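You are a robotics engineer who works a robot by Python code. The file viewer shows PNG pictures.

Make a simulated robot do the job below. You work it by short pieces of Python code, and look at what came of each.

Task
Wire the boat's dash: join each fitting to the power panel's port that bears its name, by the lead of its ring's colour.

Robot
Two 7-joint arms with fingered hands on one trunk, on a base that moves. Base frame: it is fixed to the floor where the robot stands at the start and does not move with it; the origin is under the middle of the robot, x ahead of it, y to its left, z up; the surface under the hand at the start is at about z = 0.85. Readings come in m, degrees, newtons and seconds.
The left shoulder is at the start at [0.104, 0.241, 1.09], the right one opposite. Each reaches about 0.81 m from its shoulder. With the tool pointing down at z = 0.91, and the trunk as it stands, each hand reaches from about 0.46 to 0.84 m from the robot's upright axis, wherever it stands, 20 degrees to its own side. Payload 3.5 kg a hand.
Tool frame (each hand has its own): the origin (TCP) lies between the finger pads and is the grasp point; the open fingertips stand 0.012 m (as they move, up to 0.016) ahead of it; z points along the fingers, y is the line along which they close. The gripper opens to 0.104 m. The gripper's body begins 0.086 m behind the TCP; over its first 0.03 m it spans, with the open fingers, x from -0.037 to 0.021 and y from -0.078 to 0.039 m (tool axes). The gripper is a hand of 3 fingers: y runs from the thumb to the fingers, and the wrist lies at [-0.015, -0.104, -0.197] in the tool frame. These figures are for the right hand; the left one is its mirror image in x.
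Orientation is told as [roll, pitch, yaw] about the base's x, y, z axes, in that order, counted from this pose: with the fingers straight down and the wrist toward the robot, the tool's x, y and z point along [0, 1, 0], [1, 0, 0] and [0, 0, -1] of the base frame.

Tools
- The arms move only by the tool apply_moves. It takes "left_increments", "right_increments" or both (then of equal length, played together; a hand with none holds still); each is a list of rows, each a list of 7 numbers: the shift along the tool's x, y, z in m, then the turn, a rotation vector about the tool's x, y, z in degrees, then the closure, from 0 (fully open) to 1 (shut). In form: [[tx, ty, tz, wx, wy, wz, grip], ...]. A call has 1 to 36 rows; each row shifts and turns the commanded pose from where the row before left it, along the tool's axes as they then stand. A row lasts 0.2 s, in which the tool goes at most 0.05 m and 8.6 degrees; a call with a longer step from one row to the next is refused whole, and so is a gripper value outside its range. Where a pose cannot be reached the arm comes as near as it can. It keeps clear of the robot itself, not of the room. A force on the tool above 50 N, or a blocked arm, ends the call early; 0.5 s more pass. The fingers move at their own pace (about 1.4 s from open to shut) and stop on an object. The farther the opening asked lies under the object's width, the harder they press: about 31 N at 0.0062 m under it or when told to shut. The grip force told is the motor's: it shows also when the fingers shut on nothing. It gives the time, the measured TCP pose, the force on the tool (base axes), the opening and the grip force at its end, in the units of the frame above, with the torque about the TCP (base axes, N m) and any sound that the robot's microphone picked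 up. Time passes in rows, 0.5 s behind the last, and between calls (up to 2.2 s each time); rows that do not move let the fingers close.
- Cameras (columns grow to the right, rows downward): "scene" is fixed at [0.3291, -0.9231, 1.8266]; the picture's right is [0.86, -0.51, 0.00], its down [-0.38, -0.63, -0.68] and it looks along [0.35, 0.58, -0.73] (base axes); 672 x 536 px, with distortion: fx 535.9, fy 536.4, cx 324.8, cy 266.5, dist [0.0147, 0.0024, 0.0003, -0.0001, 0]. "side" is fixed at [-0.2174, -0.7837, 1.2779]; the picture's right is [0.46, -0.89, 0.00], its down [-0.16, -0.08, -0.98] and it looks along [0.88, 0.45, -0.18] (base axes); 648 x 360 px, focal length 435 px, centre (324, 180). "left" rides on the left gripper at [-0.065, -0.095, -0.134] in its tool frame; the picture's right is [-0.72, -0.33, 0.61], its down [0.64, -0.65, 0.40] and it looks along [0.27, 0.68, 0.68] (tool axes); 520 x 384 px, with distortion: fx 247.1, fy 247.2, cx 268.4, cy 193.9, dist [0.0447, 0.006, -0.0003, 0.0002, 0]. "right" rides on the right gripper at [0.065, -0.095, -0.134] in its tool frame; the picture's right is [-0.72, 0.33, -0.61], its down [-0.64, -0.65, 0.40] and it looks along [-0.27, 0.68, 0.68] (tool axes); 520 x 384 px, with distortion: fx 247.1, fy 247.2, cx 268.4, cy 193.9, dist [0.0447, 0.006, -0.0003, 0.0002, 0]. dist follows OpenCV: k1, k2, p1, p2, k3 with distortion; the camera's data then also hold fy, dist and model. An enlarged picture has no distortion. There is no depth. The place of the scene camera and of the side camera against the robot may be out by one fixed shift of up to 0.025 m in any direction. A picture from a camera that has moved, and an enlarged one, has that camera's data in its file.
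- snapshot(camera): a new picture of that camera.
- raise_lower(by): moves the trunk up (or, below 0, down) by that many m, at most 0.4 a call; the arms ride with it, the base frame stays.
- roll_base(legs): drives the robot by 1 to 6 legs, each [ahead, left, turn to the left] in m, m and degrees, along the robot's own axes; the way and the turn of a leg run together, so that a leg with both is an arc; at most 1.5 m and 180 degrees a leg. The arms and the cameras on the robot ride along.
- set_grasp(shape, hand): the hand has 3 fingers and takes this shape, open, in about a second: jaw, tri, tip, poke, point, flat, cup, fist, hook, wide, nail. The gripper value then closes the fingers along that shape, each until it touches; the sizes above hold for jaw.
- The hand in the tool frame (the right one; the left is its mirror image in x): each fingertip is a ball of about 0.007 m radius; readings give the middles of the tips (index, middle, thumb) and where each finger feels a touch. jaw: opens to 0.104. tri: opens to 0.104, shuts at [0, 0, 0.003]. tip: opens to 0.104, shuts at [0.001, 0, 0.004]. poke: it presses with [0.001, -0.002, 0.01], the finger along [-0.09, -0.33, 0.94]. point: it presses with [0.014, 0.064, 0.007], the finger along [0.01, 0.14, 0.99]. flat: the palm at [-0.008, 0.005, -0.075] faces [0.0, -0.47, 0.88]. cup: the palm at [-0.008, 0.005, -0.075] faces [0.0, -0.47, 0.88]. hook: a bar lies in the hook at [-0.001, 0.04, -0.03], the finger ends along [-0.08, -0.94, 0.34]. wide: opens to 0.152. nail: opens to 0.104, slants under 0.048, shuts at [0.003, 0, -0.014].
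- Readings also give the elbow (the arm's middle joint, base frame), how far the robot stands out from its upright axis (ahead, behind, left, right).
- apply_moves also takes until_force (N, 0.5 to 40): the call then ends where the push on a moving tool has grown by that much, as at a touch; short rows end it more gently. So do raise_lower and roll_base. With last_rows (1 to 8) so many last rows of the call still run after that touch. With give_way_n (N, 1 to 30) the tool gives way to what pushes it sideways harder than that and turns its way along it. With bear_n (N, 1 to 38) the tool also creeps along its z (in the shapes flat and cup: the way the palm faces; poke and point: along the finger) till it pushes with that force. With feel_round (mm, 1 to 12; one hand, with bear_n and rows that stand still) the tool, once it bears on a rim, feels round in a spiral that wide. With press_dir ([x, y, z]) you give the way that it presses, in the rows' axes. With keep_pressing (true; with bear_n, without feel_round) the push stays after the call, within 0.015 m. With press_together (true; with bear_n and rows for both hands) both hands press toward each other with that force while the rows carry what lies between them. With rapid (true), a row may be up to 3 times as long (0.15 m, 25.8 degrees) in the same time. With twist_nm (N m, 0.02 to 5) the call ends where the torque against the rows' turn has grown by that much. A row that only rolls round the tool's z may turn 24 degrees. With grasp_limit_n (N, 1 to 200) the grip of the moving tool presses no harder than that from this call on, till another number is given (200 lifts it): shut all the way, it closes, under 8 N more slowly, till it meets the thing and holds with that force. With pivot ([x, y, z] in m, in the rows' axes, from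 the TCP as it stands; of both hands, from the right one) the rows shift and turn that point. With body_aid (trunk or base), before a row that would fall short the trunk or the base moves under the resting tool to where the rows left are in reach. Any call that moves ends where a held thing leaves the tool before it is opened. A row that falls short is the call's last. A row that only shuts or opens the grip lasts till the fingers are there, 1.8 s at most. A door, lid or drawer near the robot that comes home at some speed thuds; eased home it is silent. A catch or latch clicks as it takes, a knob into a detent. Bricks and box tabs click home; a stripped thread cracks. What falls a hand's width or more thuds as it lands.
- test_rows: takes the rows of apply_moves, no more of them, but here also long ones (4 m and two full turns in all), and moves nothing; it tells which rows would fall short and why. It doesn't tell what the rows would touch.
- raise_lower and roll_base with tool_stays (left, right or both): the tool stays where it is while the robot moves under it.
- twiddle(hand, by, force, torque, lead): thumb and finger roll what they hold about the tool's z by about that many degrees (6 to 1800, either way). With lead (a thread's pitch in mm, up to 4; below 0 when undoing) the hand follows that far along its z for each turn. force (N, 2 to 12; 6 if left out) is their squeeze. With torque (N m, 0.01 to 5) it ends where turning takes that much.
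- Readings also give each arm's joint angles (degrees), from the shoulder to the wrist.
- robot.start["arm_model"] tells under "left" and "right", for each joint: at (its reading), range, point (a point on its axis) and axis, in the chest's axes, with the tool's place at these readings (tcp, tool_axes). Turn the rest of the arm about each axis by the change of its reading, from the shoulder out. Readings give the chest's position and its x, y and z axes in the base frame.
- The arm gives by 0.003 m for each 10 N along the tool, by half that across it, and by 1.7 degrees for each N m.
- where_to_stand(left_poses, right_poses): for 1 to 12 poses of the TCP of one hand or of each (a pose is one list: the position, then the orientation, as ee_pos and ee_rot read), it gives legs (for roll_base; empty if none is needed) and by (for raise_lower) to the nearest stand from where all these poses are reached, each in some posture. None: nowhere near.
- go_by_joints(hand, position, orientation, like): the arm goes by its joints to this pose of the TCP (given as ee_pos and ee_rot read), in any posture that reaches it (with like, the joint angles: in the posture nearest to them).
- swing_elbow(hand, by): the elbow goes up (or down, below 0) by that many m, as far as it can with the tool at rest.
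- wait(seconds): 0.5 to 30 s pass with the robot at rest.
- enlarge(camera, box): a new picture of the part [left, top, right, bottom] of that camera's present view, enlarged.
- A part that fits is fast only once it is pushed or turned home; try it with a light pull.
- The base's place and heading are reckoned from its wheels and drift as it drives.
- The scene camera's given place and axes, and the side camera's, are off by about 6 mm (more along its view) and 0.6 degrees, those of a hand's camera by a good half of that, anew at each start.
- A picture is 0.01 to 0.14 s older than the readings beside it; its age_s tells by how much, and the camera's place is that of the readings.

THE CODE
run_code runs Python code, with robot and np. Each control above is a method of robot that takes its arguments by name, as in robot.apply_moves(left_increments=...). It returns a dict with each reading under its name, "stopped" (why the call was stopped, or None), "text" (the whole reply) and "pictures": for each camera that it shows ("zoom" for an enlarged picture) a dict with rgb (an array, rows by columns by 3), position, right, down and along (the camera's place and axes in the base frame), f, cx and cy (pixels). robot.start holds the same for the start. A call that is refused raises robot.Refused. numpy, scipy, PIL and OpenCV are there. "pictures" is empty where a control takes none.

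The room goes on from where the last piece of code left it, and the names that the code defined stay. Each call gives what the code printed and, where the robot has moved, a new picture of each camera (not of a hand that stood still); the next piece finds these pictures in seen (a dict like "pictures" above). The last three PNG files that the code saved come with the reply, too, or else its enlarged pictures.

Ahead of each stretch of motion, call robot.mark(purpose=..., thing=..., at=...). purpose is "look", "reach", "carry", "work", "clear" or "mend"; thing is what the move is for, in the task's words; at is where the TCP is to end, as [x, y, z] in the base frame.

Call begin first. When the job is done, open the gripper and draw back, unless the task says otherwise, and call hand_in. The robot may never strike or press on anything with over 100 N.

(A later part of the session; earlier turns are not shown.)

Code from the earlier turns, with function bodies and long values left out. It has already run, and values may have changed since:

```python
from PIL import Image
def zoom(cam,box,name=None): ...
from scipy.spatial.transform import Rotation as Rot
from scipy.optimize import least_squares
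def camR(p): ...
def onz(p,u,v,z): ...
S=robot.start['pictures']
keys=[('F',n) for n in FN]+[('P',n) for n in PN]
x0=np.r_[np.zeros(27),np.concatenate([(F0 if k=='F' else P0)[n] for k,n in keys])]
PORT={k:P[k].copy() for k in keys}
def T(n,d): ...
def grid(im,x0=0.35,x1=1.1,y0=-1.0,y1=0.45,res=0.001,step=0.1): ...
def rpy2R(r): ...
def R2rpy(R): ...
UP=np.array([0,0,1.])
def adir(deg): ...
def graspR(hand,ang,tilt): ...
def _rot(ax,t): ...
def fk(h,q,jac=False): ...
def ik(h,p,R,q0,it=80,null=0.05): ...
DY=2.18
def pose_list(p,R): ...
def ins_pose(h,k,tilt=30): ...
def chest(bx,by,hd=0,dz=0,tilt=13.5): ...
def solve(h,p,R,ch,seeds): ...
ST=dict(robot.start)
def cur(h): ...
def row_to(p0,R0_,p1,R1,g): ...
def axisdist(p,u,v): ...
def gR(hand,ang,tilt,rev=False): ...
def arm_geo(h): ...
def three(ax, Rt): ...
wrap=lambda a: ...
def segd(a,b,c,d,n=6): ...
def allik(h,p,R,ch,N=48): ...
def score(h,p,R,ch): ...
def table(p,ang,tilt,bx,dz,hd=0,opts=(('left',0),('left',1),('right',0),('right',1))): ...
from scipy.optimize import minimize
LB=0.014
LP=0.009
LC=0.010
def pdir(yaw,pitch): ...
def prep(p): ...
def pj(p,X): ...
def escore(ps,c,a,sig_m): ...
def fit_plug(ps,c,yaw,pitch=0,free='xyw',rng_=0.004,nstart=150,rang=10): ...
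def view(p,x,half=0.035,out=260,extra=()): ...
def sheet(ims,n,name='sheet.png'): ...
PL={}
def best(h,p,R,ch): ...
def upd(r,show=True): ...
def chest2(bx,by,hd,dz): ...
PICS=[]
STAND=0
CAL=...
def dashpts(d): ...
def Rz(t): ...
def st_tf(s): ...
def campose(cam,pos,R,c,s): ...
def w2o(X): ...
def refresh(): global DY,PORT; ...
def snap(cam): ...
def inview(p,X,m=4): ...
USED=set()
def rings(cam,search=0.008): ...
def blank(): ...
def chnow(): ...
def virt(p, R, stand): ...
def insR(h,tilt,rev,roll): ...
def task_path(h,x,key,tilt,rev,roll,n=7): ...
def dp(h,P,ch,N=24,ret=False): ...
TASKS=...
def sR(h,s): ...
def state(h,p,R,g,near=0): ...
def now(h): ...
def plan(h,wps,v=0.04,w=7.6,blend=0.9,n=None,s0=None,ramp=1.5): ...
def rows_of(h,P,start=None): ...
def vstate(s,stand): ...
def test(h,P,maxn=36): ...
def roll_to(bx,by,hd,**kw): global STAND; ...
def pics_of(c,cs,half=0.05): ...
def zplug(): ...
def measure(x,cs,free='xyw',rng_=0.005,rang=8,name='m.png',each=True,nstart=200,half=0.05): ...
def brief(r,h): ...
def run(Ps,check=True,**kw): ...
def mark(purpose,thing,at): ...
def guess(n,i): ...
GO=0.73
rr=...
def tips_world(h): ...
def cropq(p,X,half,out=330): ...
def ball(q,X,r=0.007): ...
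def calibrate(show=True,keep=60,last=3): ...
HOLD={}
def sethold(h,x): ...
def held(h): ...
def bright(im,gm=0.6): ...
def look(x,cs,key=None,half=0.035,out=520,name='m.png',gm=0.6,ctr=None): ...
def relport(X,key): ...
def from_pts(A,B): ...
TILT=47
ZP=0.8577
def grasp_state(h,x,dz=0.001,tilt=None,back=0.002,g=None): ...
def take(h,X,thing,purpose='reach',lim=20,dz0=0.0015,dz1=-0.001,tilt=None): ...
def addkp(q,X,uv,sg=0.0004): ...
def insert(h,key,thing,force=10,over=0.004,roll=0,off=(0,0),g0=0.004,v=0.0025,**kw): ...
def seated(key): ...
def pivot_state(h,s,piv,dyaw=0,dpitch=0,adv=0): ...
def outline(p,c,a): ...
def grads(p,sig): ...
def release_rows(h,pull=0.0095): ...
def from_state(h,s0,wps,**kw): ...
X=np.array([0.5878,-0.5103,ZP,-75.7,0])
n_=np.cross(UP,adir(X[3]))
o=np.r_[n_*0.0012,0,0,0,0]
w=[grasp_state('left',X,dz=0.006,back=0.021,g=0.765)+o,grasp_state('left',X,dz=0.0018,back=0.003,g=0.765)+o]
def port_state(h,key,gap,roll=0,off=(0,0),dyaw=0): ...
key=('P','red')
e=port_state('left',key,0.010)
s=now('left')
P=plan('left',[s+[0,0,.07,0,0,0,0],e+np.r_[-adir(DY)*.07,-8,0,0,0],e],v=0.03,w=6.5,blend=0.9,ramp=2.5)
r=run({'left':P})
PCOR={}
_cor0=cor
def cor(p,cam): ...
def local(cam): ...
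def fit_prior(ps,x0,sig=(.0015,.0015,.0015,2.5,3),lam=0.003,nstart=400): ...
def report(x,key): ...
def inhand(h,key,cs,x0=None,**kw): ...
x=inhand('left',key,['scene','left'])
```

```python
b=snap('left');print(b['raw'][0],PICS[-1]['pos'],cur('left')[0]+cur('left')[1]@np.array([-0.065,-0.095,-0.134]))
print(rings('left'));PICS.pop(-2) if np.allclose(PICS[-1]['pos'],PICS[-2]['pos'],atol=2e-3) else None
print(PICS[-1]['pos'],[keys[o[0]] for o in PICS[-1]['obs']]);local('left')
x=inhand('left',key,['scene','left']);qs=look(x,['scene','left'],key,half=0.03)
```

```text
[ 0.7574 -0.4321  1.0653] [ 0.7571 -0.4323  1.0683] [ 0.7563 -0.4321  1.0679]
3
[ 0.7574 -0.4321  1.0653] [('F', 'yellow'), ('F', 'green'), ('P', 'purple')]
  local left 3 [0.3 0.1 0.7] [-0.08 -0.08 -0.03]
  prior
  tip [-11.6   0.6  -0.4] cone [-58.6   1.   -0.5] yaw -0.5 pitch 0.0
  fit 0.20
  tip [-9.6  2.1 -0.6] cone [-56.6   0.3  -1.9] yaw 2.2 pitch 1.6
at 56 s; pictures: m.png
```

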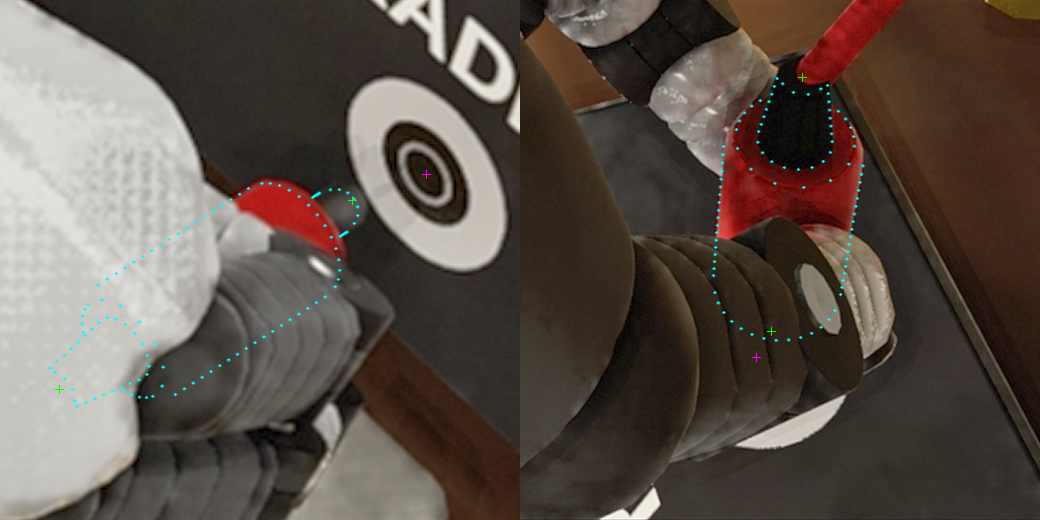

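```python
MOUNT={}
for h in('left','right'):
    p,R=np.array(robot.start[h+'_ee_pos']),rpy2R(robot.start[h+'_ee_rot']);MOUNT[h]=(R.T@(S[h]['position']-p),camR(S[h])@R);print(MOUNT[h][0])
def sync(h):
    pos,Rc=snap(h)['raw'];R=Rc.T@MOUNT[h][1];p=pos-R@MOUNT[h][0];d=(p-np.array(ST[h+'_ee_pos']))*1e3
    ST[h+'_ee_pos']=p;ST[h+'_ee_rot']=R2rpy(R);print('  sync',h,d.round(1))
sync('left');x[1]-=0.0002;sethold('left',x);print(HOLD)
SG={'left':1,'right':-1}
def tiprel(h,key):
    y=held(h);return relport(y[:3]+pdir(y[3],y[4])*(LB+LP),key).round(1)
def engage(h,key,thing,roll=0):
    k=SG[h];a=port_state(h,key,0.003,roll,dyaw=-1*k);e=port_state(h,key,-0.0055,roll,dyaw=-1.5*k)
    P=plan(h,[a,e],v=0.003,w=2,blend=0.4,ramp=1)
    mark('work',thing,port_state(h,key,-LP,roll));r=run({h:P},until_force=6)
    print('tip rel. port',tiprel(h,key),r[h+'_fingertips'],r[h+'_torque']);return r
r=engage('left',key,'red lead');qs=look(held('left'),['scene','left'],key,half=0.03)
```

```text
[-0.0647 -0.0948 -0.1353]
[ 0.0645 -0.0944 -0.133 ]
  sync left [ 2.1  0.7 -4.2]
{'left': (array([0.0024, 0.0021, 0.0038]), array([ 0.6793, -0.0138,  0.7337]))}
t=57.7 left [ 0.9196 -0.5199  1.0283  0.1    47.4     0.      1.    ] F [-5.4, -0.4, -0.6] open 0.0139 grip 20.0 elbow [0.5983, -0.2253, 1.0884] q [69.1, 1.9, -51.5, 72.2, 44.6, -54.6, -56.1]  
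   >> ["left joints allow a turn about the tool's z of: [60.0, -60.0]"]
tip rel. port [ 2.4 -2.6  2.8] [[-0.0003, 0.0115, 0.0031], [0.0094, -0.0016, -0.0588], [-0.0019, -0.0122, 0.0017]] [0.0, 0.02, 0.01]
at 58 s; pictures: scene, left, side, m.png
```

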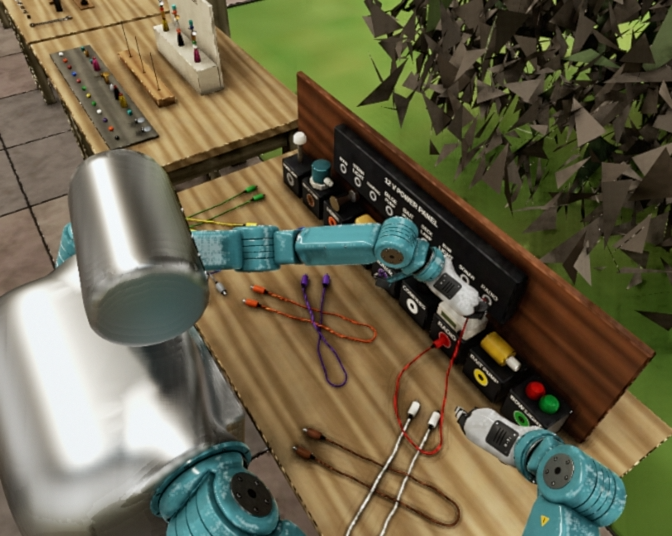

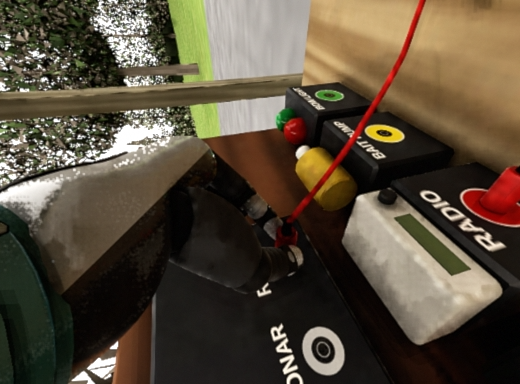

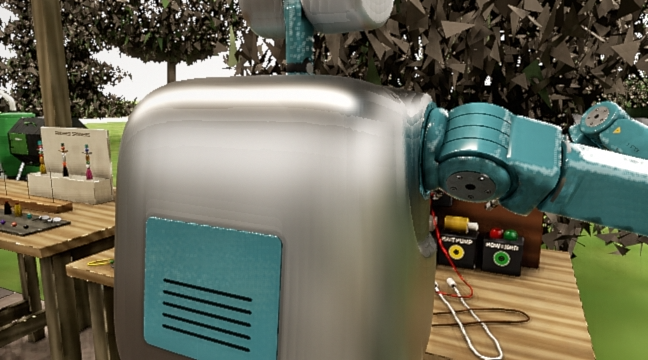

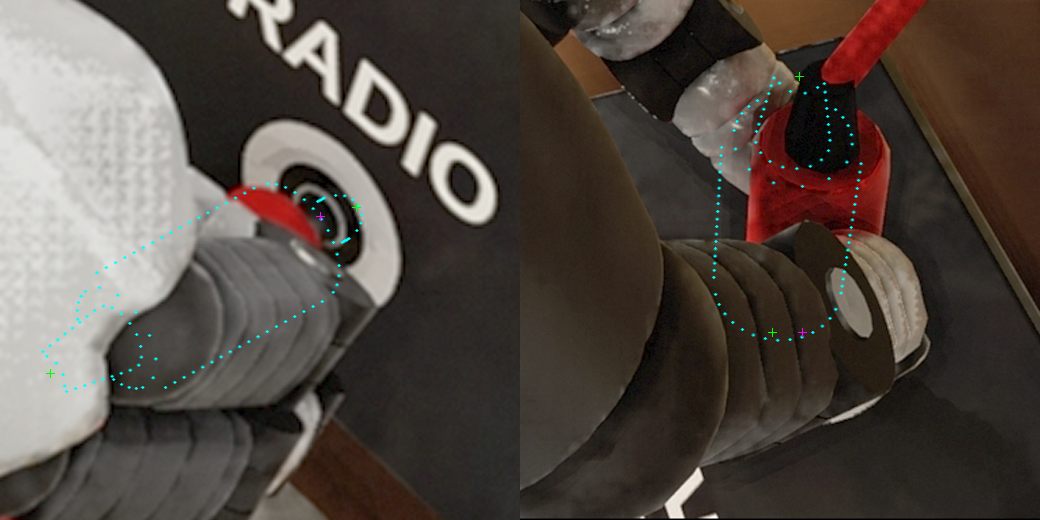

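```python
p,R=np.array(r['left_ee_pos']),rpy2R(r['left_ee_rot'])
for nm,q in(('reply',r['pictures']['left']),('seen',seen['left']),('snap',robot.snapshot(camera='left')['pictures']['left']),('snap',robot.snapshot(camera='left')['pictures']['left'])):
    print(nm,q['position'],R.T@(q['position']-p),q['age_s'],np.degrees(Rot.from_matrix(camR(q)@R@MOUNT['left'][1].T).as_rotvec()))
rr=robot.snapshot(camera='left');print(rr.keys(),rr['text'])
print(open('now.json').read()[:1500])
print(rings('left'));local('left')
x0=seated(key);x0[:3]-=adir(DY)*0.006
x=inhand('left',key,['scene','left'],x0=x0,sig=(.002,.001,.001,2.5,2.5));qs=look(x,['scene','left'],key,half=0.03)
```

```text
Traceback (most recent call last):
  File "code51", line 3, in <module>
    for nm,q in(('reply',r['pictures']['left']),('seen',seen['left']),('snap',robot.snapshot(camera='left')['pictures']['left']),('snap',robot.snapshot(camera='left')['pictures']['left'])):
                         ~~~~~~~~~~~~~^^^^^^^^
KeyError: 'left'
at 58 s; pictures: none, as the robot has not moved
```

```python
p,R=np.array(r['left_ee_pos']),rpy2R(r['left_ee_rot'])
for nm,q in(('seen',seen.get('left')),('snap',robot.snapshot(camera='left')['pictures']['left']),('snap',robot.snapshot(camera='left')['pictures']['left'])):
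    if q: print(nm,q['position'],R.T@(q['position']-p),q['age_s'],np.degrees(Rot.from_matrix(camR(q)@R@MOUNT['left'][1].T).as_rotvec()))
print('look',qs['left']['raw'][0],R.T@(qs['left']['raw'][0]-p))
rr=robot.snapshot(camera='left');print(rr.keys(),rr['text'])
print(rings('left'));local('left')
x0=seated(key);x0[:3]-=adir(DY)*0.006
x=inhand('left',key,['scene','left'],x0=x0,sig=(.002,.001,.001,2.5,2.5));qs=look(x,['scene','left'],key,half=0.03)
```

```text
seen [ 0.7774 -0.4242  1.0702] [-0.0653 -0.0959 -0.1329] 0.028 [0.013  0.0892 0.0311]
snap [ 0.7774 -0.4242  1.0702] [-0.0653 -0.0959 -0.1329] 0.028 [0.013  0.0892 0.0311]
snap [ 0.7774 -0.4242  1.0702] [-0.0653 -0.0959 -0.1329] 0.028 [0.013  0.0892 0.0311]
look [ 0.7774 -0.4242  1.0702] [-0.0653 -0.0959 -0.1329]
dict_keys(['stopped', 'text', 'taken', 'pictures']) taken
3
  local left 3 [-0.  -0.   0.1] [ 0.   -0.   -0.02]
  prior
  tip [ 3. -0.  0.] cone [-44.  -0.   0.] yaw 0.0 pitch 0.0
  fit 0.24
  tip [ 3.2  0.2 -0.2] cone [-43.7  -1.4  -0.3] yaw 1.9 pitch 0.1
at 58 s; pictures: m.png
```

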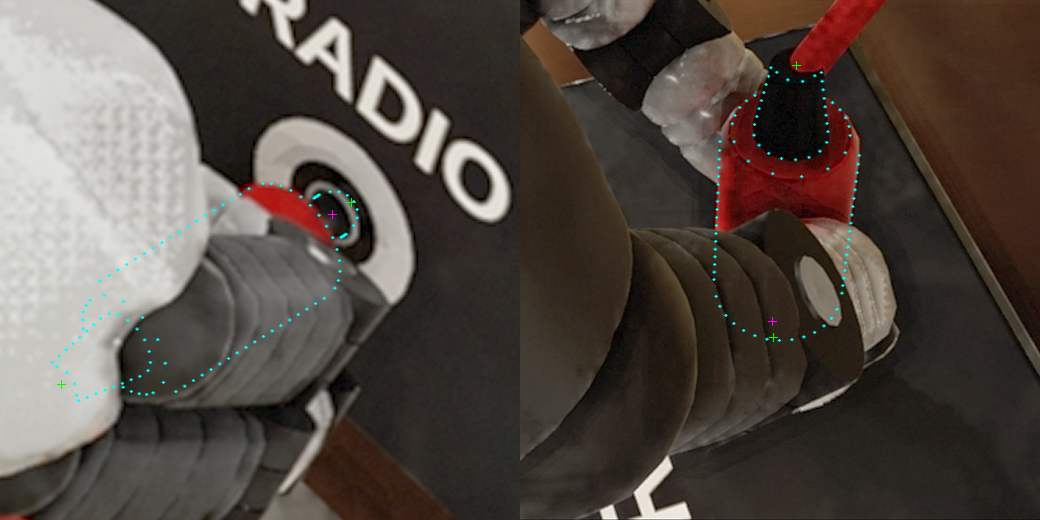

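```python
for h in('left','right'): MOUNT[h]=(np.array([-0.065*SG[h],-0.095,-0.134]),MOUNT[h][1])
def press(h,key,thing,adv=0.013,dyaw=-3.5,lat=0.001,dpitch=0,force=17):
    k=SG[h];s=now(h);m=pivot_state(h,s,PORT[key],dyaw=dyaw*k*.8,dpitch=dpitch,adv=adv*.35);e=pivot_state(h,s,PORT[key],dyaw=dyaw*k,dpitch=dpitch,adv=adv)
    L=np.cross(UP,adir(DY))*lat*k;m[:3]+=L*.6;e[:3]+=L
    P=plan(h,[m,e],v=0.0025,w=1.5,blend=0.3,ramp=1)
    mark('work',thing,s+np.r_[adir(DY)*.006,0,0,0,0]);r=run({h:P},until_force=force);print(r[h+'_torque'],r[h+'_fingertips']);return r
r=press('left',key,'red lead')
qs=look(seated(key),['scene','left'],key,half=0.03)
```

```text
t=59.2 left [ 0.9297 -0.5186  1.0295 -3.8    47.1    -0.2     1.    ] F [-14.5, -0.5, 0.3] open 0.0133 grip 20.3 elbow [0.6008, -0.227, 1.0965] q [70.9, 1.5, -50.6, 66.7, 52.3, -53.0, -65.0]  
   >> ["left joints allow a turn about the tool's z of: [50.0, -60.0]", 'heard: snap']
[0.06, 0.05, -0.04] [[-0.0001, 0.0101, 0.0033], [0.0094, -0.0016, -0.0588], [-0.0039, -0.0108, 0.0022]]
at 59 s; pictures: scene, left, side, m.png
```

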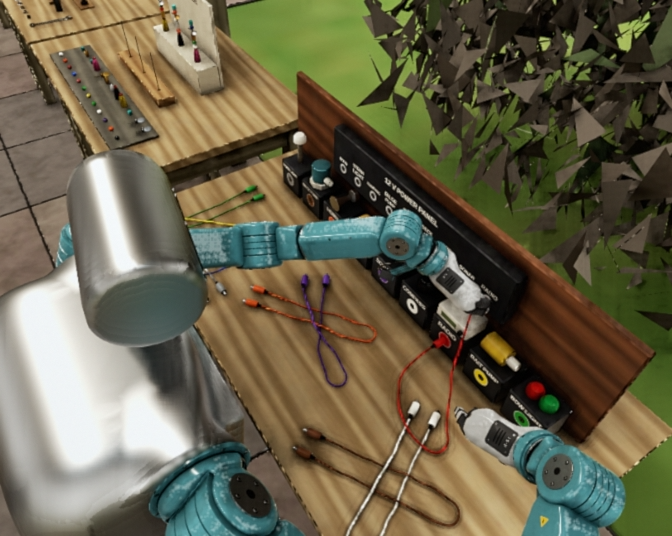

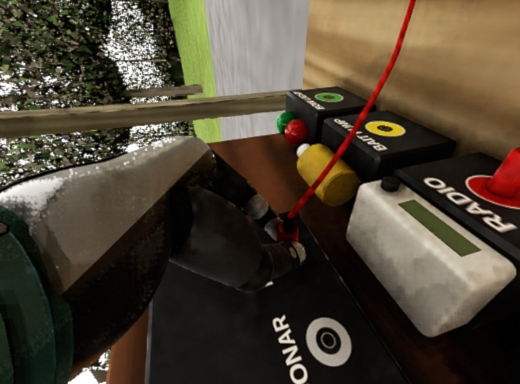

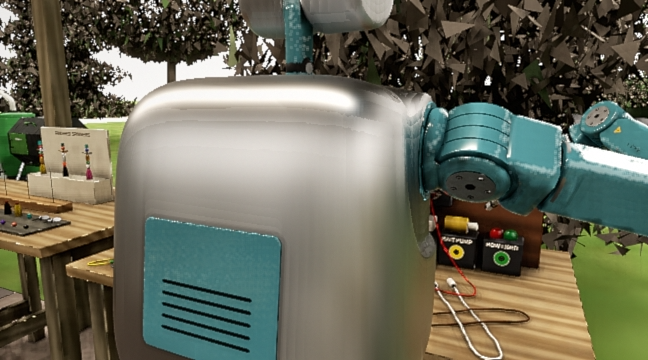

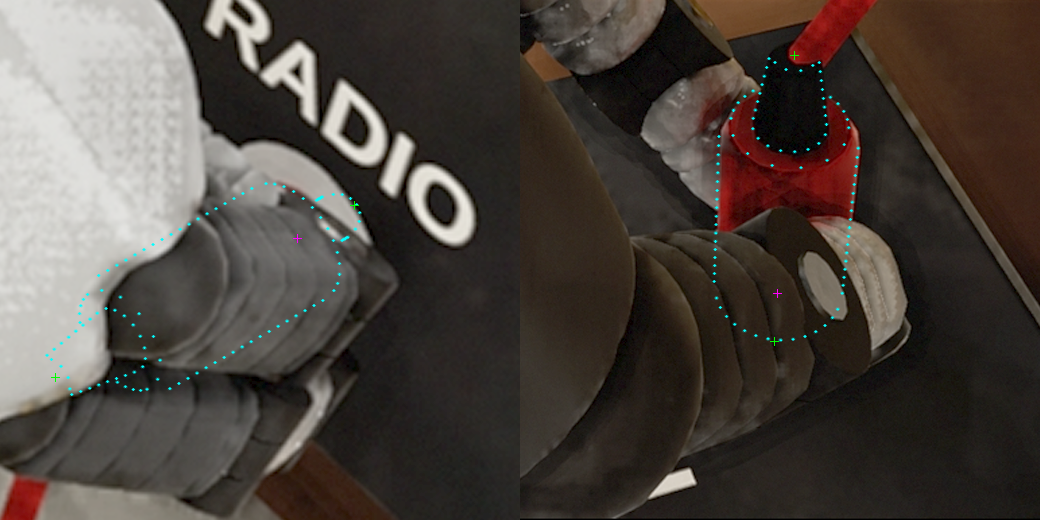

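```python
def release(h,key,thing,pull=0.0088,away=(-0.045,0,0.035),extra=None):
    USED.add(key);R_=release_rows(h,pull);s=R_[-1];A=adir(DY)
    e=s+np.r_[A*away[0]+np.cross(UP,A)*away[1]+UP*away[2],0,0,0,0]
    w=[s+np.r_[-A*.012+UP*.018,0,0,0,0],e]+([] if extra is None else list(extra))
    P=R_+from_state(h,s,w,v=0.035,blend=0.6)
    mark('clear',thing,P[-1]);return run({h:P})
r=release('left',key,'red lead',away=(-0.10,0.06,0.07))
qs=look(seated(key),['scene','left'],key,half=0.03,name='seat.png')
p=zoom('scene',[230,250,520,500]);Image.fromarray(p['rgb']).save('s.png')
```

```text
t=62.3 left [ 0.8255 -0.4618  1.0979 -3.3    47.4    -0.1     0.73  ] F [-0.5, -0.5, -0.7] open 0.0266 grip 0.2 elbow [0.5848, -0.1477, 1.0862] q [67.2, 16.8, -46.6, 105.9, 49.9, -71.9, -45.4]  
   >> ["left joints allow a turn about the tool's z of: [190.0, -80.0]"]
at 62 s; pictures: scene, left, side, seat.png, s.png
```

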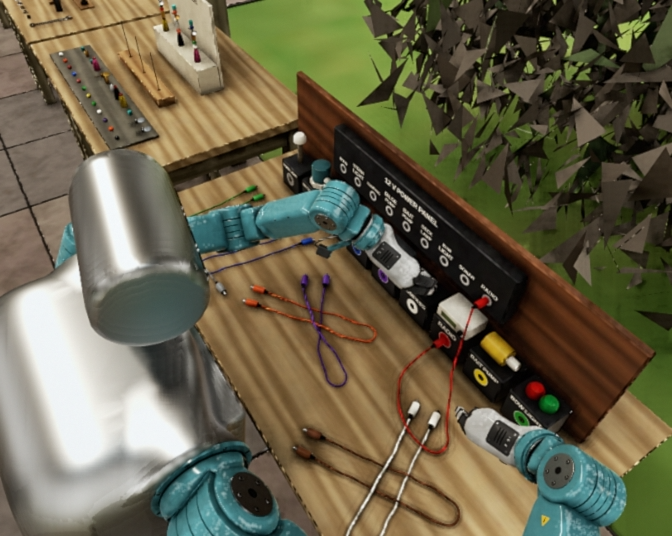

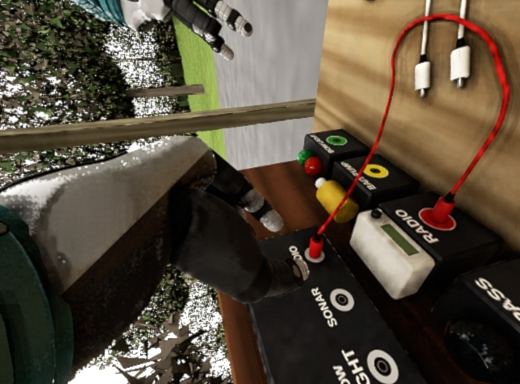

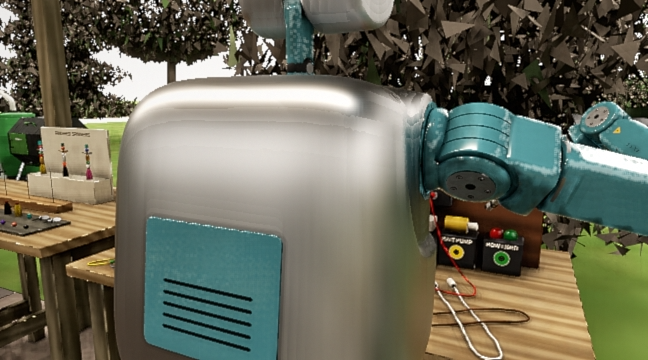

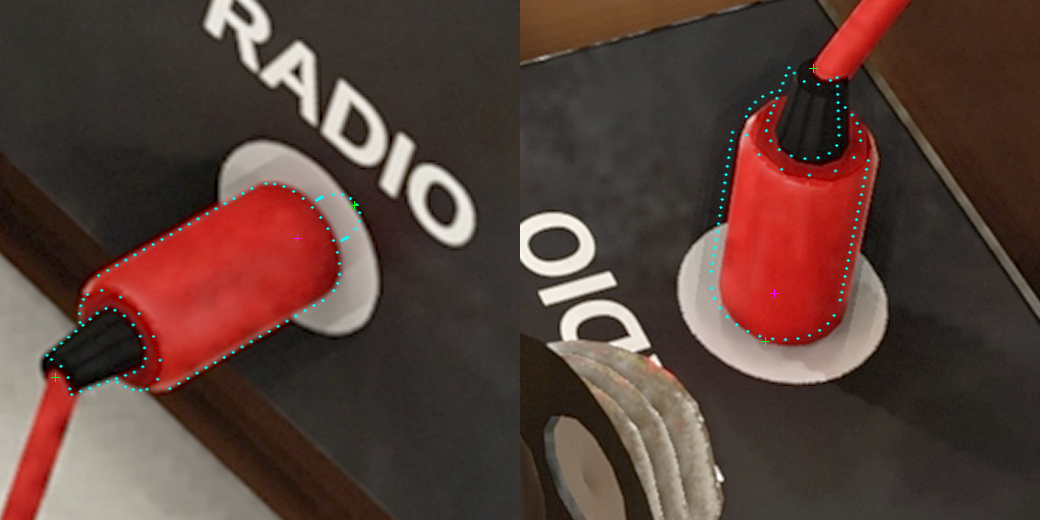

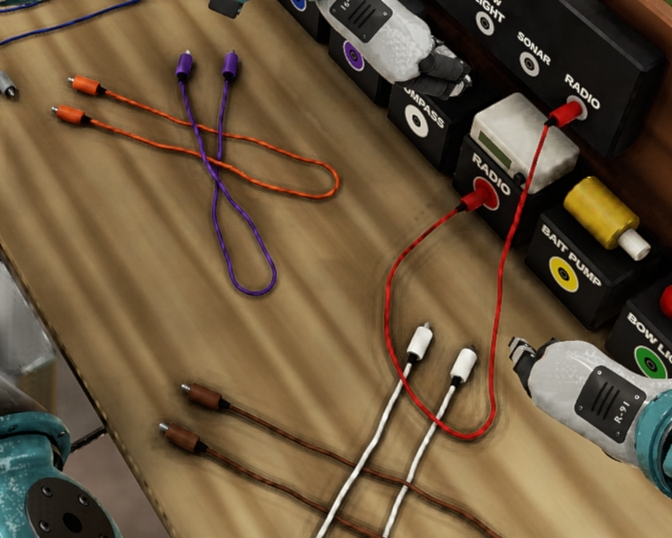

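```python
print(rings('left'));calibrate()
CURP={}
b=snap('scene')
for k in PL:
    if k[0]=='red': continue
    CURP[k]=guess(*k)
ims=[]
for k,uv,ang in((('purple',0),(305,281),58),(('purple',1),(326,281),48),(('orange',0),(258,289),127),(('orange',1),(251,302),127),(('brown',0),(312,433),123),(('brown',1),(302,452),122),(('white',0),(414,409),30),(('white',1),(434,419),29)):
    c=onz(b,*uv,ZP);ps=pics_of(c,['scene'],0.04);x,s=fit_plug(ps,c,ang,rng_=0.005,rang=15,nstart=300);CURP[k]=x;print(k,x,round(s,2));ims.append(view(ps[0],x,out=200))
sheet(ims,8)
ys=np.arange(0.0,-0.51,-0.05)
print('                       ',' '.join('%5.2f'%y for y in ys))
for n,i,k in TASKS[2:]:
    for h in('left','right'):
        for tl in(47,):
            v=[max(dp(h,task_path(h,CURP[(n,i)],(k,n),tl,0,ro),chest2(0.26-0.038*(y+0.25),y,2.1,0.12)) for ro in(-20,0,20)) for y in ys]
            if max(v)>5: print('%7s%d->%s %5s t%d '%(n,i,k,h,tl),' '.join('%5d'%a if a>0 else '    .' for a in v))
```

```text
3
cal: rms 0.64 n 290 dash [ 0.8897 -0.2744  0.8916  0.038   0.108   0.062   0.05    0.      0.133 ]
   ('left', array([-4.9, -1.8, -0.7]), array([ 0.23,  0.16, -0.13])) ('right', array([ 4.6, -0. , -0.2]), array([ 0.16, -0.04, -0.06])) stand [ 4.54 -1.38 -0.  ]
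   pic left 3 mean mm [-0.95  0.45] sd [0.11 0.08] dist 0.24
   pic left 3 mean mm [ 0.13 -0.04] sd [0.08 0.01] dist 0.24
   pic left 3 mean mm [-0.69 -0.47] sd [0.27 0.09] dist 0.31
('purple', 0) [ 0.7322 -0.167   0.8577 50.5771  0.    ] 0.49
('purple', 1) [ 0.777  -0.1924  0.8577 49.9975  0.    ] 0.49
('orange', 0) [  0.6254  -0.137    0.8577 126.5221   0.    ] 0.51
('orange', 1) [  0.5928  -0.1659   0.8577 128.9972   0.    ] 0.5
('brown', 0) [  0.5576  -0.5173   0.8577 125.5086   0.    ] 0.38
('brown', 1) [  0.5223  -0.54     0.8577 121.7787   0.    ] 0.36
('white', 0) [ 0.7538 -0.5729  0.8577 31.0761  0.    ] 0.52
('white', 1) [ 0.7747 -0.611   0.8577 28.7167  0.    ] 0.52
                         0.00 -0.05 -0.10 -0.15 -0.20 -0.25 -0.30 -0.35 -0.40 -0.45 -0.50
 purple0->P  left t47      .     .     .     .     .     5    18    15    12    11    11
 purple0->P right t47     50    48    46    47    48    45    37    28    18     5     .
 purple1->F  left t47      .     .     6    17    25    26    28    26    22    20    19
 purple1->F right t47     49    56    54    51    50    44    36    27    17     2     .
   blue1->F  left t47     17    27    36    39    38    39    42    47    53    59    60
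   blue1->F right t47     33    37    42    33    24    14     1     .     .     .     .
   blue0->P  left t47      .     .     .    12    23    32    41    45    47    49    43
   blue0->P right t47     36    38    34    25    14     2     .     .     .     .     .
 orange1->F  left t47      .     .     .     .     .     2     9    10     6     5     4
 orange1->F right t47     19    21    21    23    22    15     1     .     .     .     .
 orange0->P  left t47      .     .     .     .     1     5     8    10     8     6     5
 orange0->P right t47     15    19    20    20    14     .     .     .     .     .     .
  brown0->P right t47      1     4     5     6    10    16    16    24    21    10     .
  white0->F  left t47      .     .     .     .     .     .     .     .     3    13    23
  white0->F right t47      .     .    25    40    48    50    46    42    38    35    34
  white1->P  left t47      .     .     .     .     .     .     .     .     .     6    16
  white1->P right t47      .     .     .    28    37    33    29    19     6     .     .
 yellow0->P  left t47      .     .    15    25    32    34    41    37    26     .     .
 yellow0->P right t47     20    14     4     .     .     .     .     .     .     .     .
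  green1->P  left t47      .     .     .     .     9    20    30    31    35     .     .
  green1->P right t47     24    14     2     .     .     .     .     .     .     .     .
   grey0->F  left t47     40    37    33    30    29    30    32    29    25     .     .
   grey1->P  left t47     27    23    23    20    19    20    23    27    28    16    14
at 62 s; pictures: sheet.png
```

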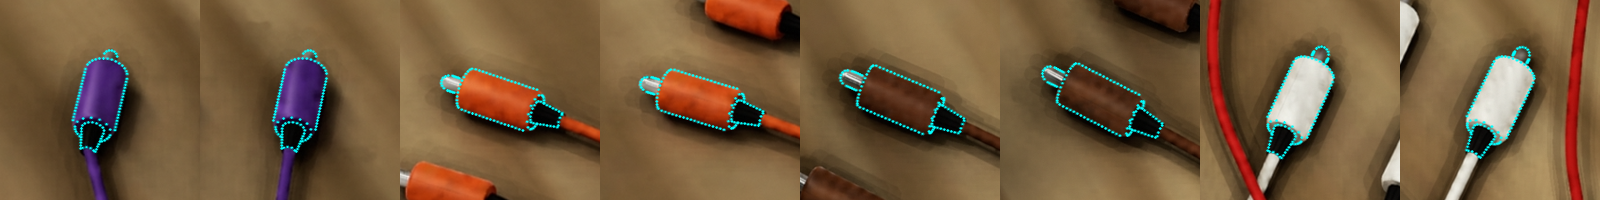

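```python
def o2w(x):
    Rs,ts=st_tf(CAL['stands'][STAND]);y=np.array(x,float);y[:3]=Rs@y[:3]+ts;return y
def fromw(x):
    y=np.array(x,float);y[:3]=w2o(y[:3]);y[2]=ZP;return y
WP={k:o2w(v) for k,v in CURP.items()}
mark('reach','purple lead',CURP[('purple',0)])
r=roll_to(0.258,-0.18,2.2);PCOR.clear()
print(rings('left',0.015),rings('right',0.015));calibrate()
from matplotlib.path import Path as MPath
```

```text
base [0.2591, -0.1824, 2.1] None 64.5
11 6
cal: rms 0.61 n 327 dash [ 0.8896 -0.2745  0.8917  0.038   0.108   0.062   0.05    0.      0.133 ]
   ('left', array([-4.9, -1.8, -0.8]), array([ 0.23,  0.17, -0.14])) ('right', array([ 4.5,  0.1, -0.3]), array([ 0.15, -0.04, -0.07])) stand [5.06 0.18 0.04]
   pic left 3 mean mm [-0.75 -0.54] sd [0.25 0.07] dist 0.31
   pic left 11 mean mm [0.2  0.47] sd [0.06 0.03] dist 0.4
   pic right 6 mean mm [-0.82  0.02] sd [0.08 0.09] dist 0.44
Traceback (most recent call last):
  File "code56", line 10, in <module>
    from matplotlib.path import Path as MPath
ModuleNotFoundError: No module named 'matplotlib'
at 65 s; pictures: scene, right, left, side, 626_zoom.png, 627_zoom.png, 628_zoom.png
```

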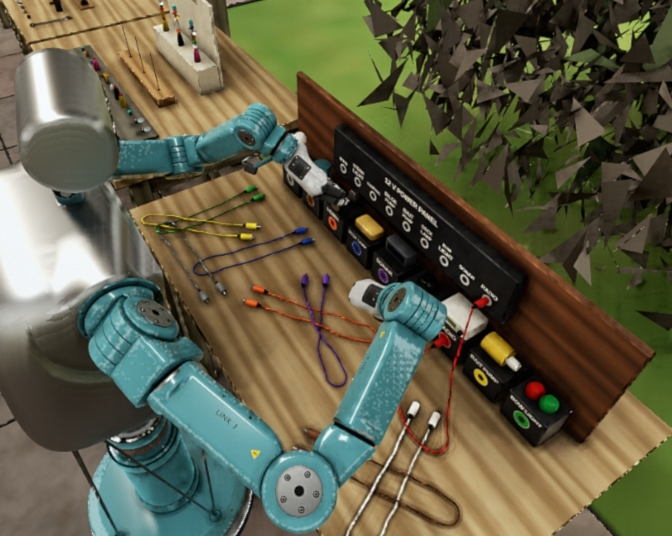

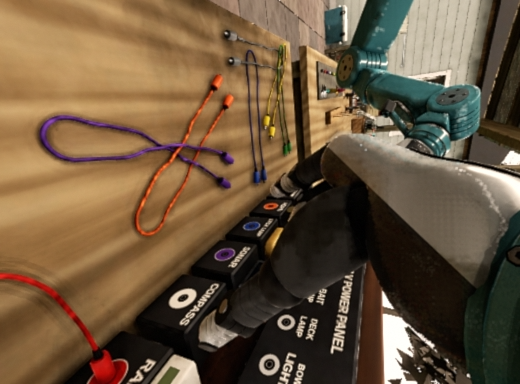

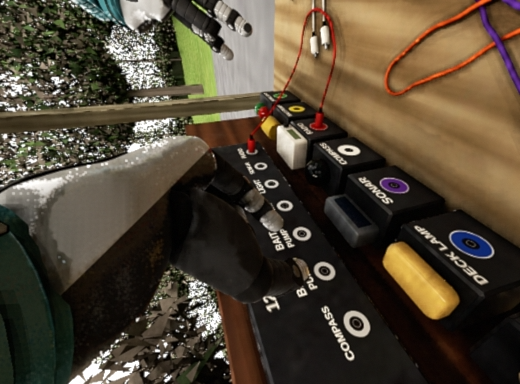

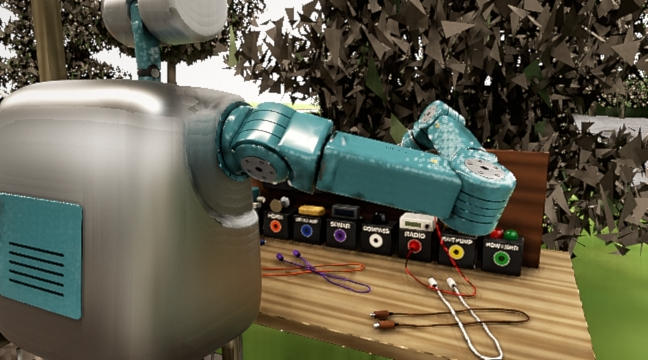

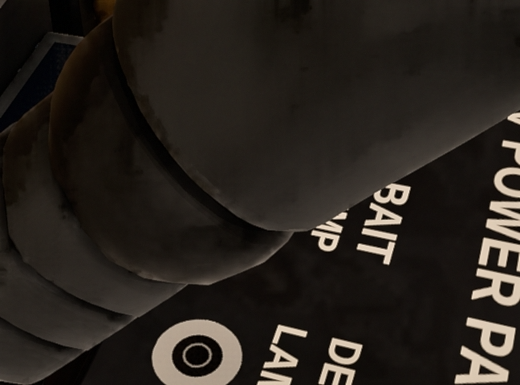

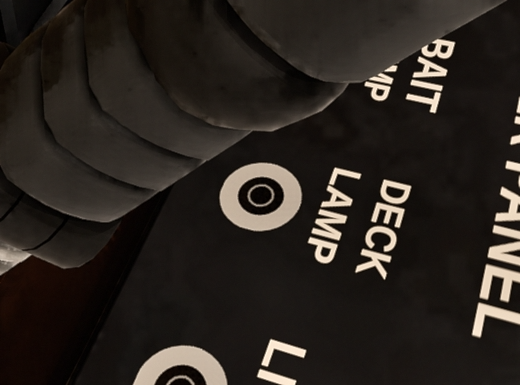

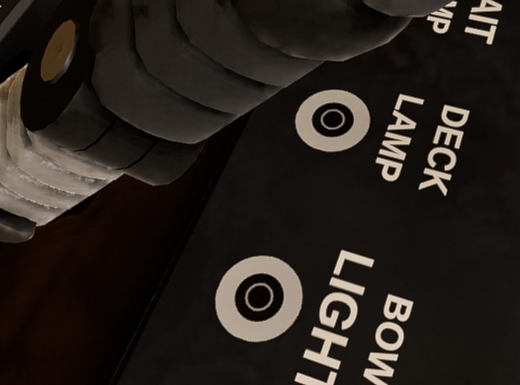

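```python
PL_=lambda n,i:fromw(WP[(n,i)])
local('left');local('right')
X=measure(PL_('purple',0),['scene','right'],half=0.035,rng_=0.003,nstart=80)
def reach(h,X,thing,via=None,dz=0.025,back=0.012,tilt=None,other=None,v=0.04):
    g=grasp_state(h,X,dz=dz,back=back,tilt=tilt)
    w=([] if via is None else list(via))+[g+np.r_[-adir(X[3])*.012+UP*.03,0,0,0,0],g]
    P=plan(h,w,v=v,blend=0.8,ramp=2);Ps={h:P}
    if other is not None:
        o='left' if h=='right' else 'right';n=max(len(P),len(plan(o,other,ramp=2)));Ps={h:plan(h,w,v=v,blend=0.8,ramp=2,n=n),o:plan(o,other,ramp=2,n=n)}
    mark('reach',thing,grasp_state(h,X,tilt=tilt));r=run(Ps);print('   target',g);return r
r=reach('right',X,'purple lead')
x=measure(X,['scene','right','left'],half=0.035,rng_=0.002,nstart=50)
```

```text
local left 11 [ 0.1  0.4 -0.1] [ 0.   -0.02  0.01]
  local right 6 [-0.1 -0.4 -0.2] [-0.04  0.05  0.  ]
   scene [ 0.7317 -0.1685  0.8577 51.1284  0.    ] 0.51
   right [ 0.7315 -0.1688  0.8577 51.1687  0.    ] 0.51
  all ['scene', 'right'] [ 0.7315 -0.1687  0.8577 51.1964  0.    ] 0.51
t=67.0 right [ 0.7216 -0.1818  0.8859 51.2    46.8     0.3     0.73  ] F [0.3, -0.2, -0.3] open 0.0247 grip 0.1 elbow [0.5174, -0.5433, 1.0099] q [45.2, 29.9, -50.9, 95.2, -87.1, 62.3, 62.4]  
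   >> ["right joints allow a turn about the tool's z of: [110.0, -180.0]"]
   target [ 0.7218 -0.1797  0.8854 51.1964 47.      0.      0.73  ]
   scene [ 0.7314 -0.1701  0.8577 57.9888  0.    ] 0.22
   right [ 0.7318 -0.1663  0.8577 51.497   0.    ] 0.49
  all ['scene', 'right'] [ 0.7319 -0.1662  0.8577 51.5424  0.    ] 0.3
at 67 s; pictures: scene, right, side, m.png
```

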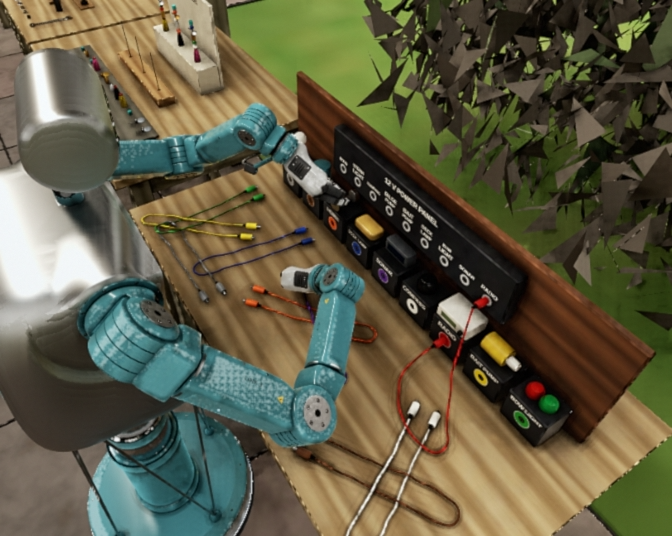

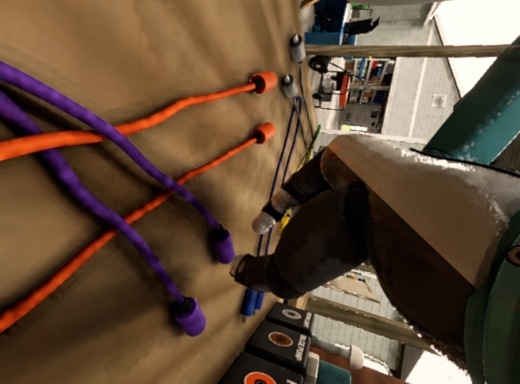

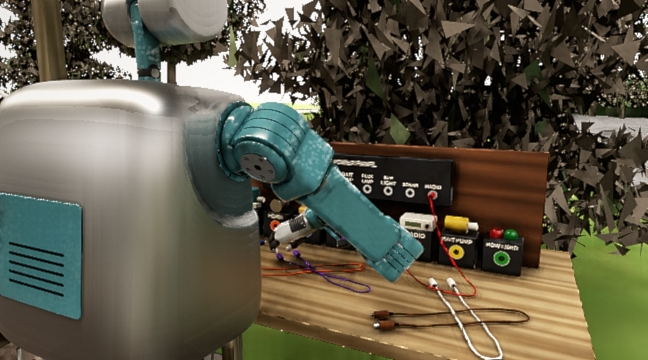

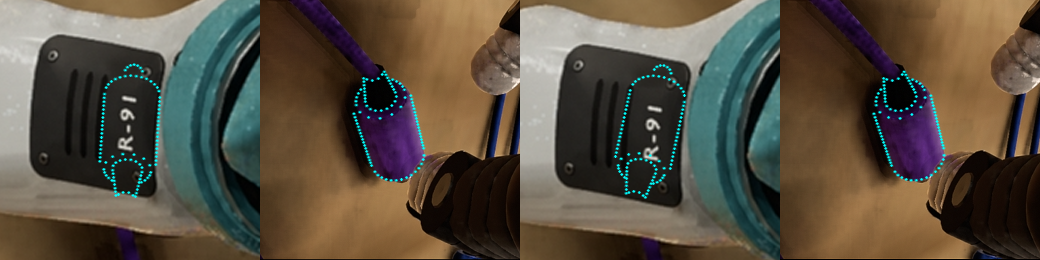

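```python
def fuse(h,target=None,wt=0.3):
    pos,Rc=snap(h)['raw'];R=Rc.T@MOUNT[h][1];p=pos-R@MOUNT[h][0];p1,R1=cur(h)
    ps=[p,p1];Rs=[R,R1];w=[.55,.45]
    if target is not None: ps.append(target[:3]);Rs.append(sR(h,target));w=[.55*(1-wt),.45*(1-wt),wt]
    ST[h+'_ee_pos']=np.average(ps,0,w);ST[h+'_ee_rot']=R2rpy(Rot.from_matrix(np.array(Rs)).mean(w).as_matrix())
    print('  fuse',h,'pic-read',((p-p1)*1e3).round(1),'' if target is None else ('tgt-read',((target[:3]-p1)*1e3).round(1)))
fuse('right',grasp_state('right',X,dz=0.025,back=0.012))
def take(h,X,thing,purpose='reach',lim=20,dz0=0.002,dz1=-0.0005,tilt=None,back=0.003,g=None):
    G=lambda dz,g_,b=back:grasp_state(h,X,dz=dz,tilt=tilt,back=b,g=g_)
    g=GO if g is None else g
    P=list(plan(h,[G(dz0+.010,g,back+.002),G(dz0,g)],v=0.012,blend=0.5,ramp=2))+[G((dz0+dz1)/2,0.81),G(dz1,0.9),G(dz1,1)]
    mark(purpose,thing,P[-1]);r=run({h:P},grasp_limit_n=lim);print('   target',P[-1],r[h+'_fingertips'],r.get(h+'_touch'),r[h+'_torque']);return r
X[:2]+=[0,0.0005]
r=take('right',X,'purple lead');fuse('right')
qs=look(X,['side','right'],half=0.03)
```

```text
fuse right pic-read [-0.7  0.4  0.5] ('tgt-read', array([ 0.2,  2.1, -0.5]))
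t=69.0 right [ 0.7281 -0.1706  0.8601 51.1    47.2     0.      1.    ] F [0.3, -0.2, 3.6] open 0.0164 grip 13.5 elbow [0.5189, -0.5309, 0.9997] q [44.4, 26.9, -52.0, 89.6, -87.6, 60.9, 57.8]  
   >> ["right joints allow a turn about the tool's z of: [80.0, -180.0]"]
   target [ 0.7274 -0.1722  0.8599 51.1964 47.      0.      1.    ] [[0.0009, 0.0128, 0.002], [-0.0097, -0.0042, -0.052], [-0.001, -0.0123, 0.0023]] [[0.001, 0.0096, 0.0054], None, [-0.0001, -0.0068, 0.0016]] [0.02, 0.0, 0.01]
  fuse right pic-read [-0.9 -2.3 -1.5]
at 69 s; pictures: scene, right, side, m.png
```

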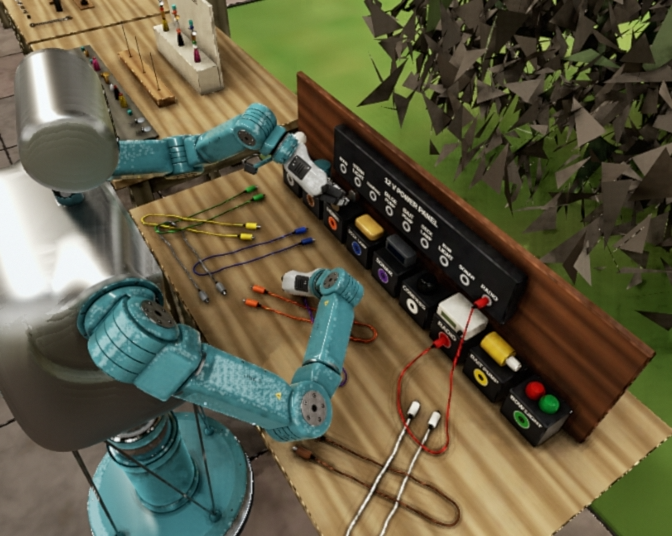

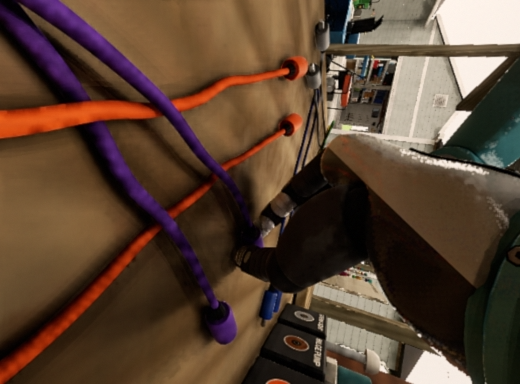

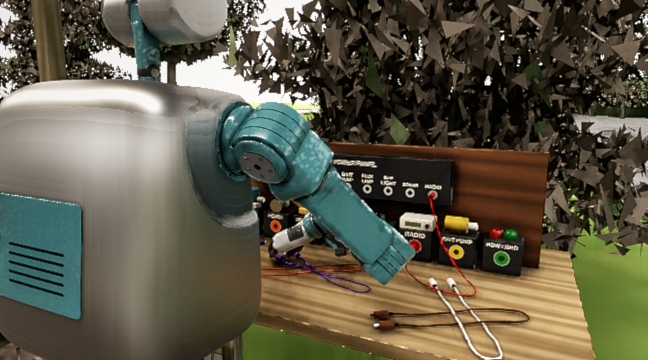

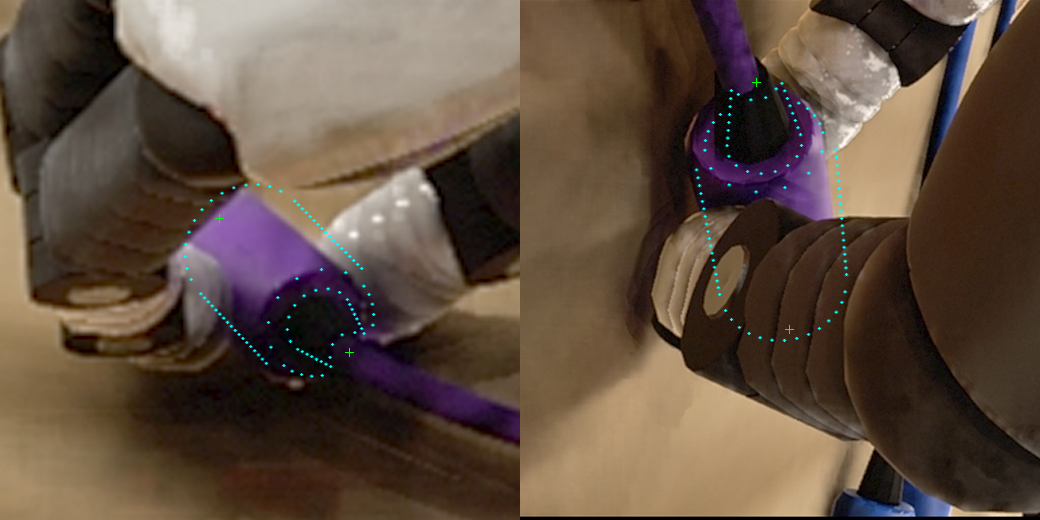

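```python
def nominal_hold(h,tilt=None,back=0.003):
    t=np.radians(TILT if tilt is None else tilt);k=SG[h];a=np.array([k*np.cos(t),0,np.sin(t)]);dn=np.array([-k*np.sin(t),0,np.cos(t)])
    HOLD[h]=(np.array([0,-0.0003,0.0038])+back*a+0.0005*dn,a)
def carry(h,key,thing,via=None,roll=0,v=0.032,lift=0.06,other=None,gap=0.010,w=6.8):
    e=port_state(h,key,gap,roll,dyaw=-1*SG[h]);s=now(h)
    pre=e+np.r_[-adir(DY)*.055+UP*(0.012 if key[0]=='F' else 0),0,0,0,0]
    w_=[s+[0,0,lift,0,0,0,0]]+([] if via is None else list(via))+[pre,e]
    P=plan(h,w_,v=v,w=w,blend=0.8,ramp=2.5);Ps={h:P}
    if other is not None:
        o='left' if h=='right' else 'right';Ps[o]=plan(o,other,ramp=2,n=len(P))
    mark('carry',thing,e);r=run(Ps);print('   target',e,r[h+'_fingertips'],r.get(h+'_touch'))
    for k in Ps: fuse(k,Ps[k][-1])
    return r
def relocal(cs=('left','right')):
    PCOR.clear()
    for c in cs:
        b=snap(c);same=[p for p in PICS if p['cam']==c and p['stand']==STAND and np.allclose(p['pos'],b['raw'][0],atol=1e-5)]
        if not same: rings(c)
    calibrate(last=2)
    for c in cs: local(c)
nominal_hold('right');key=('P','purple')
r=carry('right',key,'purple lead')
relocal()
x=inhand('right',key,['left','right']);qs=look(x,['scene','left','right'],key,half=0.03)
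```

```text
t=72.7 right [ 0.9042 -0.4584  1.0277  3.3    46.9     0.      1.    ] F [-0.1, -0.3, -0.1] open 0.0124 grip 9.1 elbow [0.5141, -0.6357, 1.0973] q [57.9, 49.7, -34.7, 83.3, -88.8, 58.9, 85.6]  
   >> ["right joints allow a turn about the tool's z of: [90.0, -220.0]"]
   target [ 0.9027 -0.4604  1.0278  3.1362 47.      0.      1.    ] [[0.0007, 0.0119, 0.0038], [-0.0083, -0.0029, -0.0589], [0.0002, -0.0124, 0.0029]] [[-0.0008, 0.0085, 0.0039], None, [0.001, -0.0072, 0.0031]]
  fuse right pic-read [-0.1 -0.4  0.2] ('tgt-read', array([-1.5, -2. ,  0.1]))
cal: rms 0.60 n 365 dash [ 0.8896 -0.2744  0.8917  0.0384  0.108   0.062   0.05    0.      0.133 ]
   ('left', array([-4.9, -1.8, -0.9]), array([ 0.26,  0.17, -0.13])) ('right', array([ 4.6,  0.2, -0.6]), array([ 0.13, -0.03, -0.05])) stand [4.87 0.23 0.01]
   pic left 11 mean mm [0.27 0.6 ] sd [0.04 0.06] dist 0.4
   pic right 8 mean mm [-0.12 -0.53] sd [0.13 0.1 ] dist 0.38
  no local rings left
  local right 8 [-0.5 -0.3  0.1] [-0.03 -0.    0.03]
  prior
  tip [-9.3  1.1 -0.1] cone [-56.3   0.3  -0. ] yaw 1.0 pitch -0.1
  fit 0.26
  tip [-8.8  2.6  1.1] cone [-55.7   0.4  -0.9] yaw 2.7 pitch 2.4
at 74 s; pictures: scene, right, side, m.png
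```

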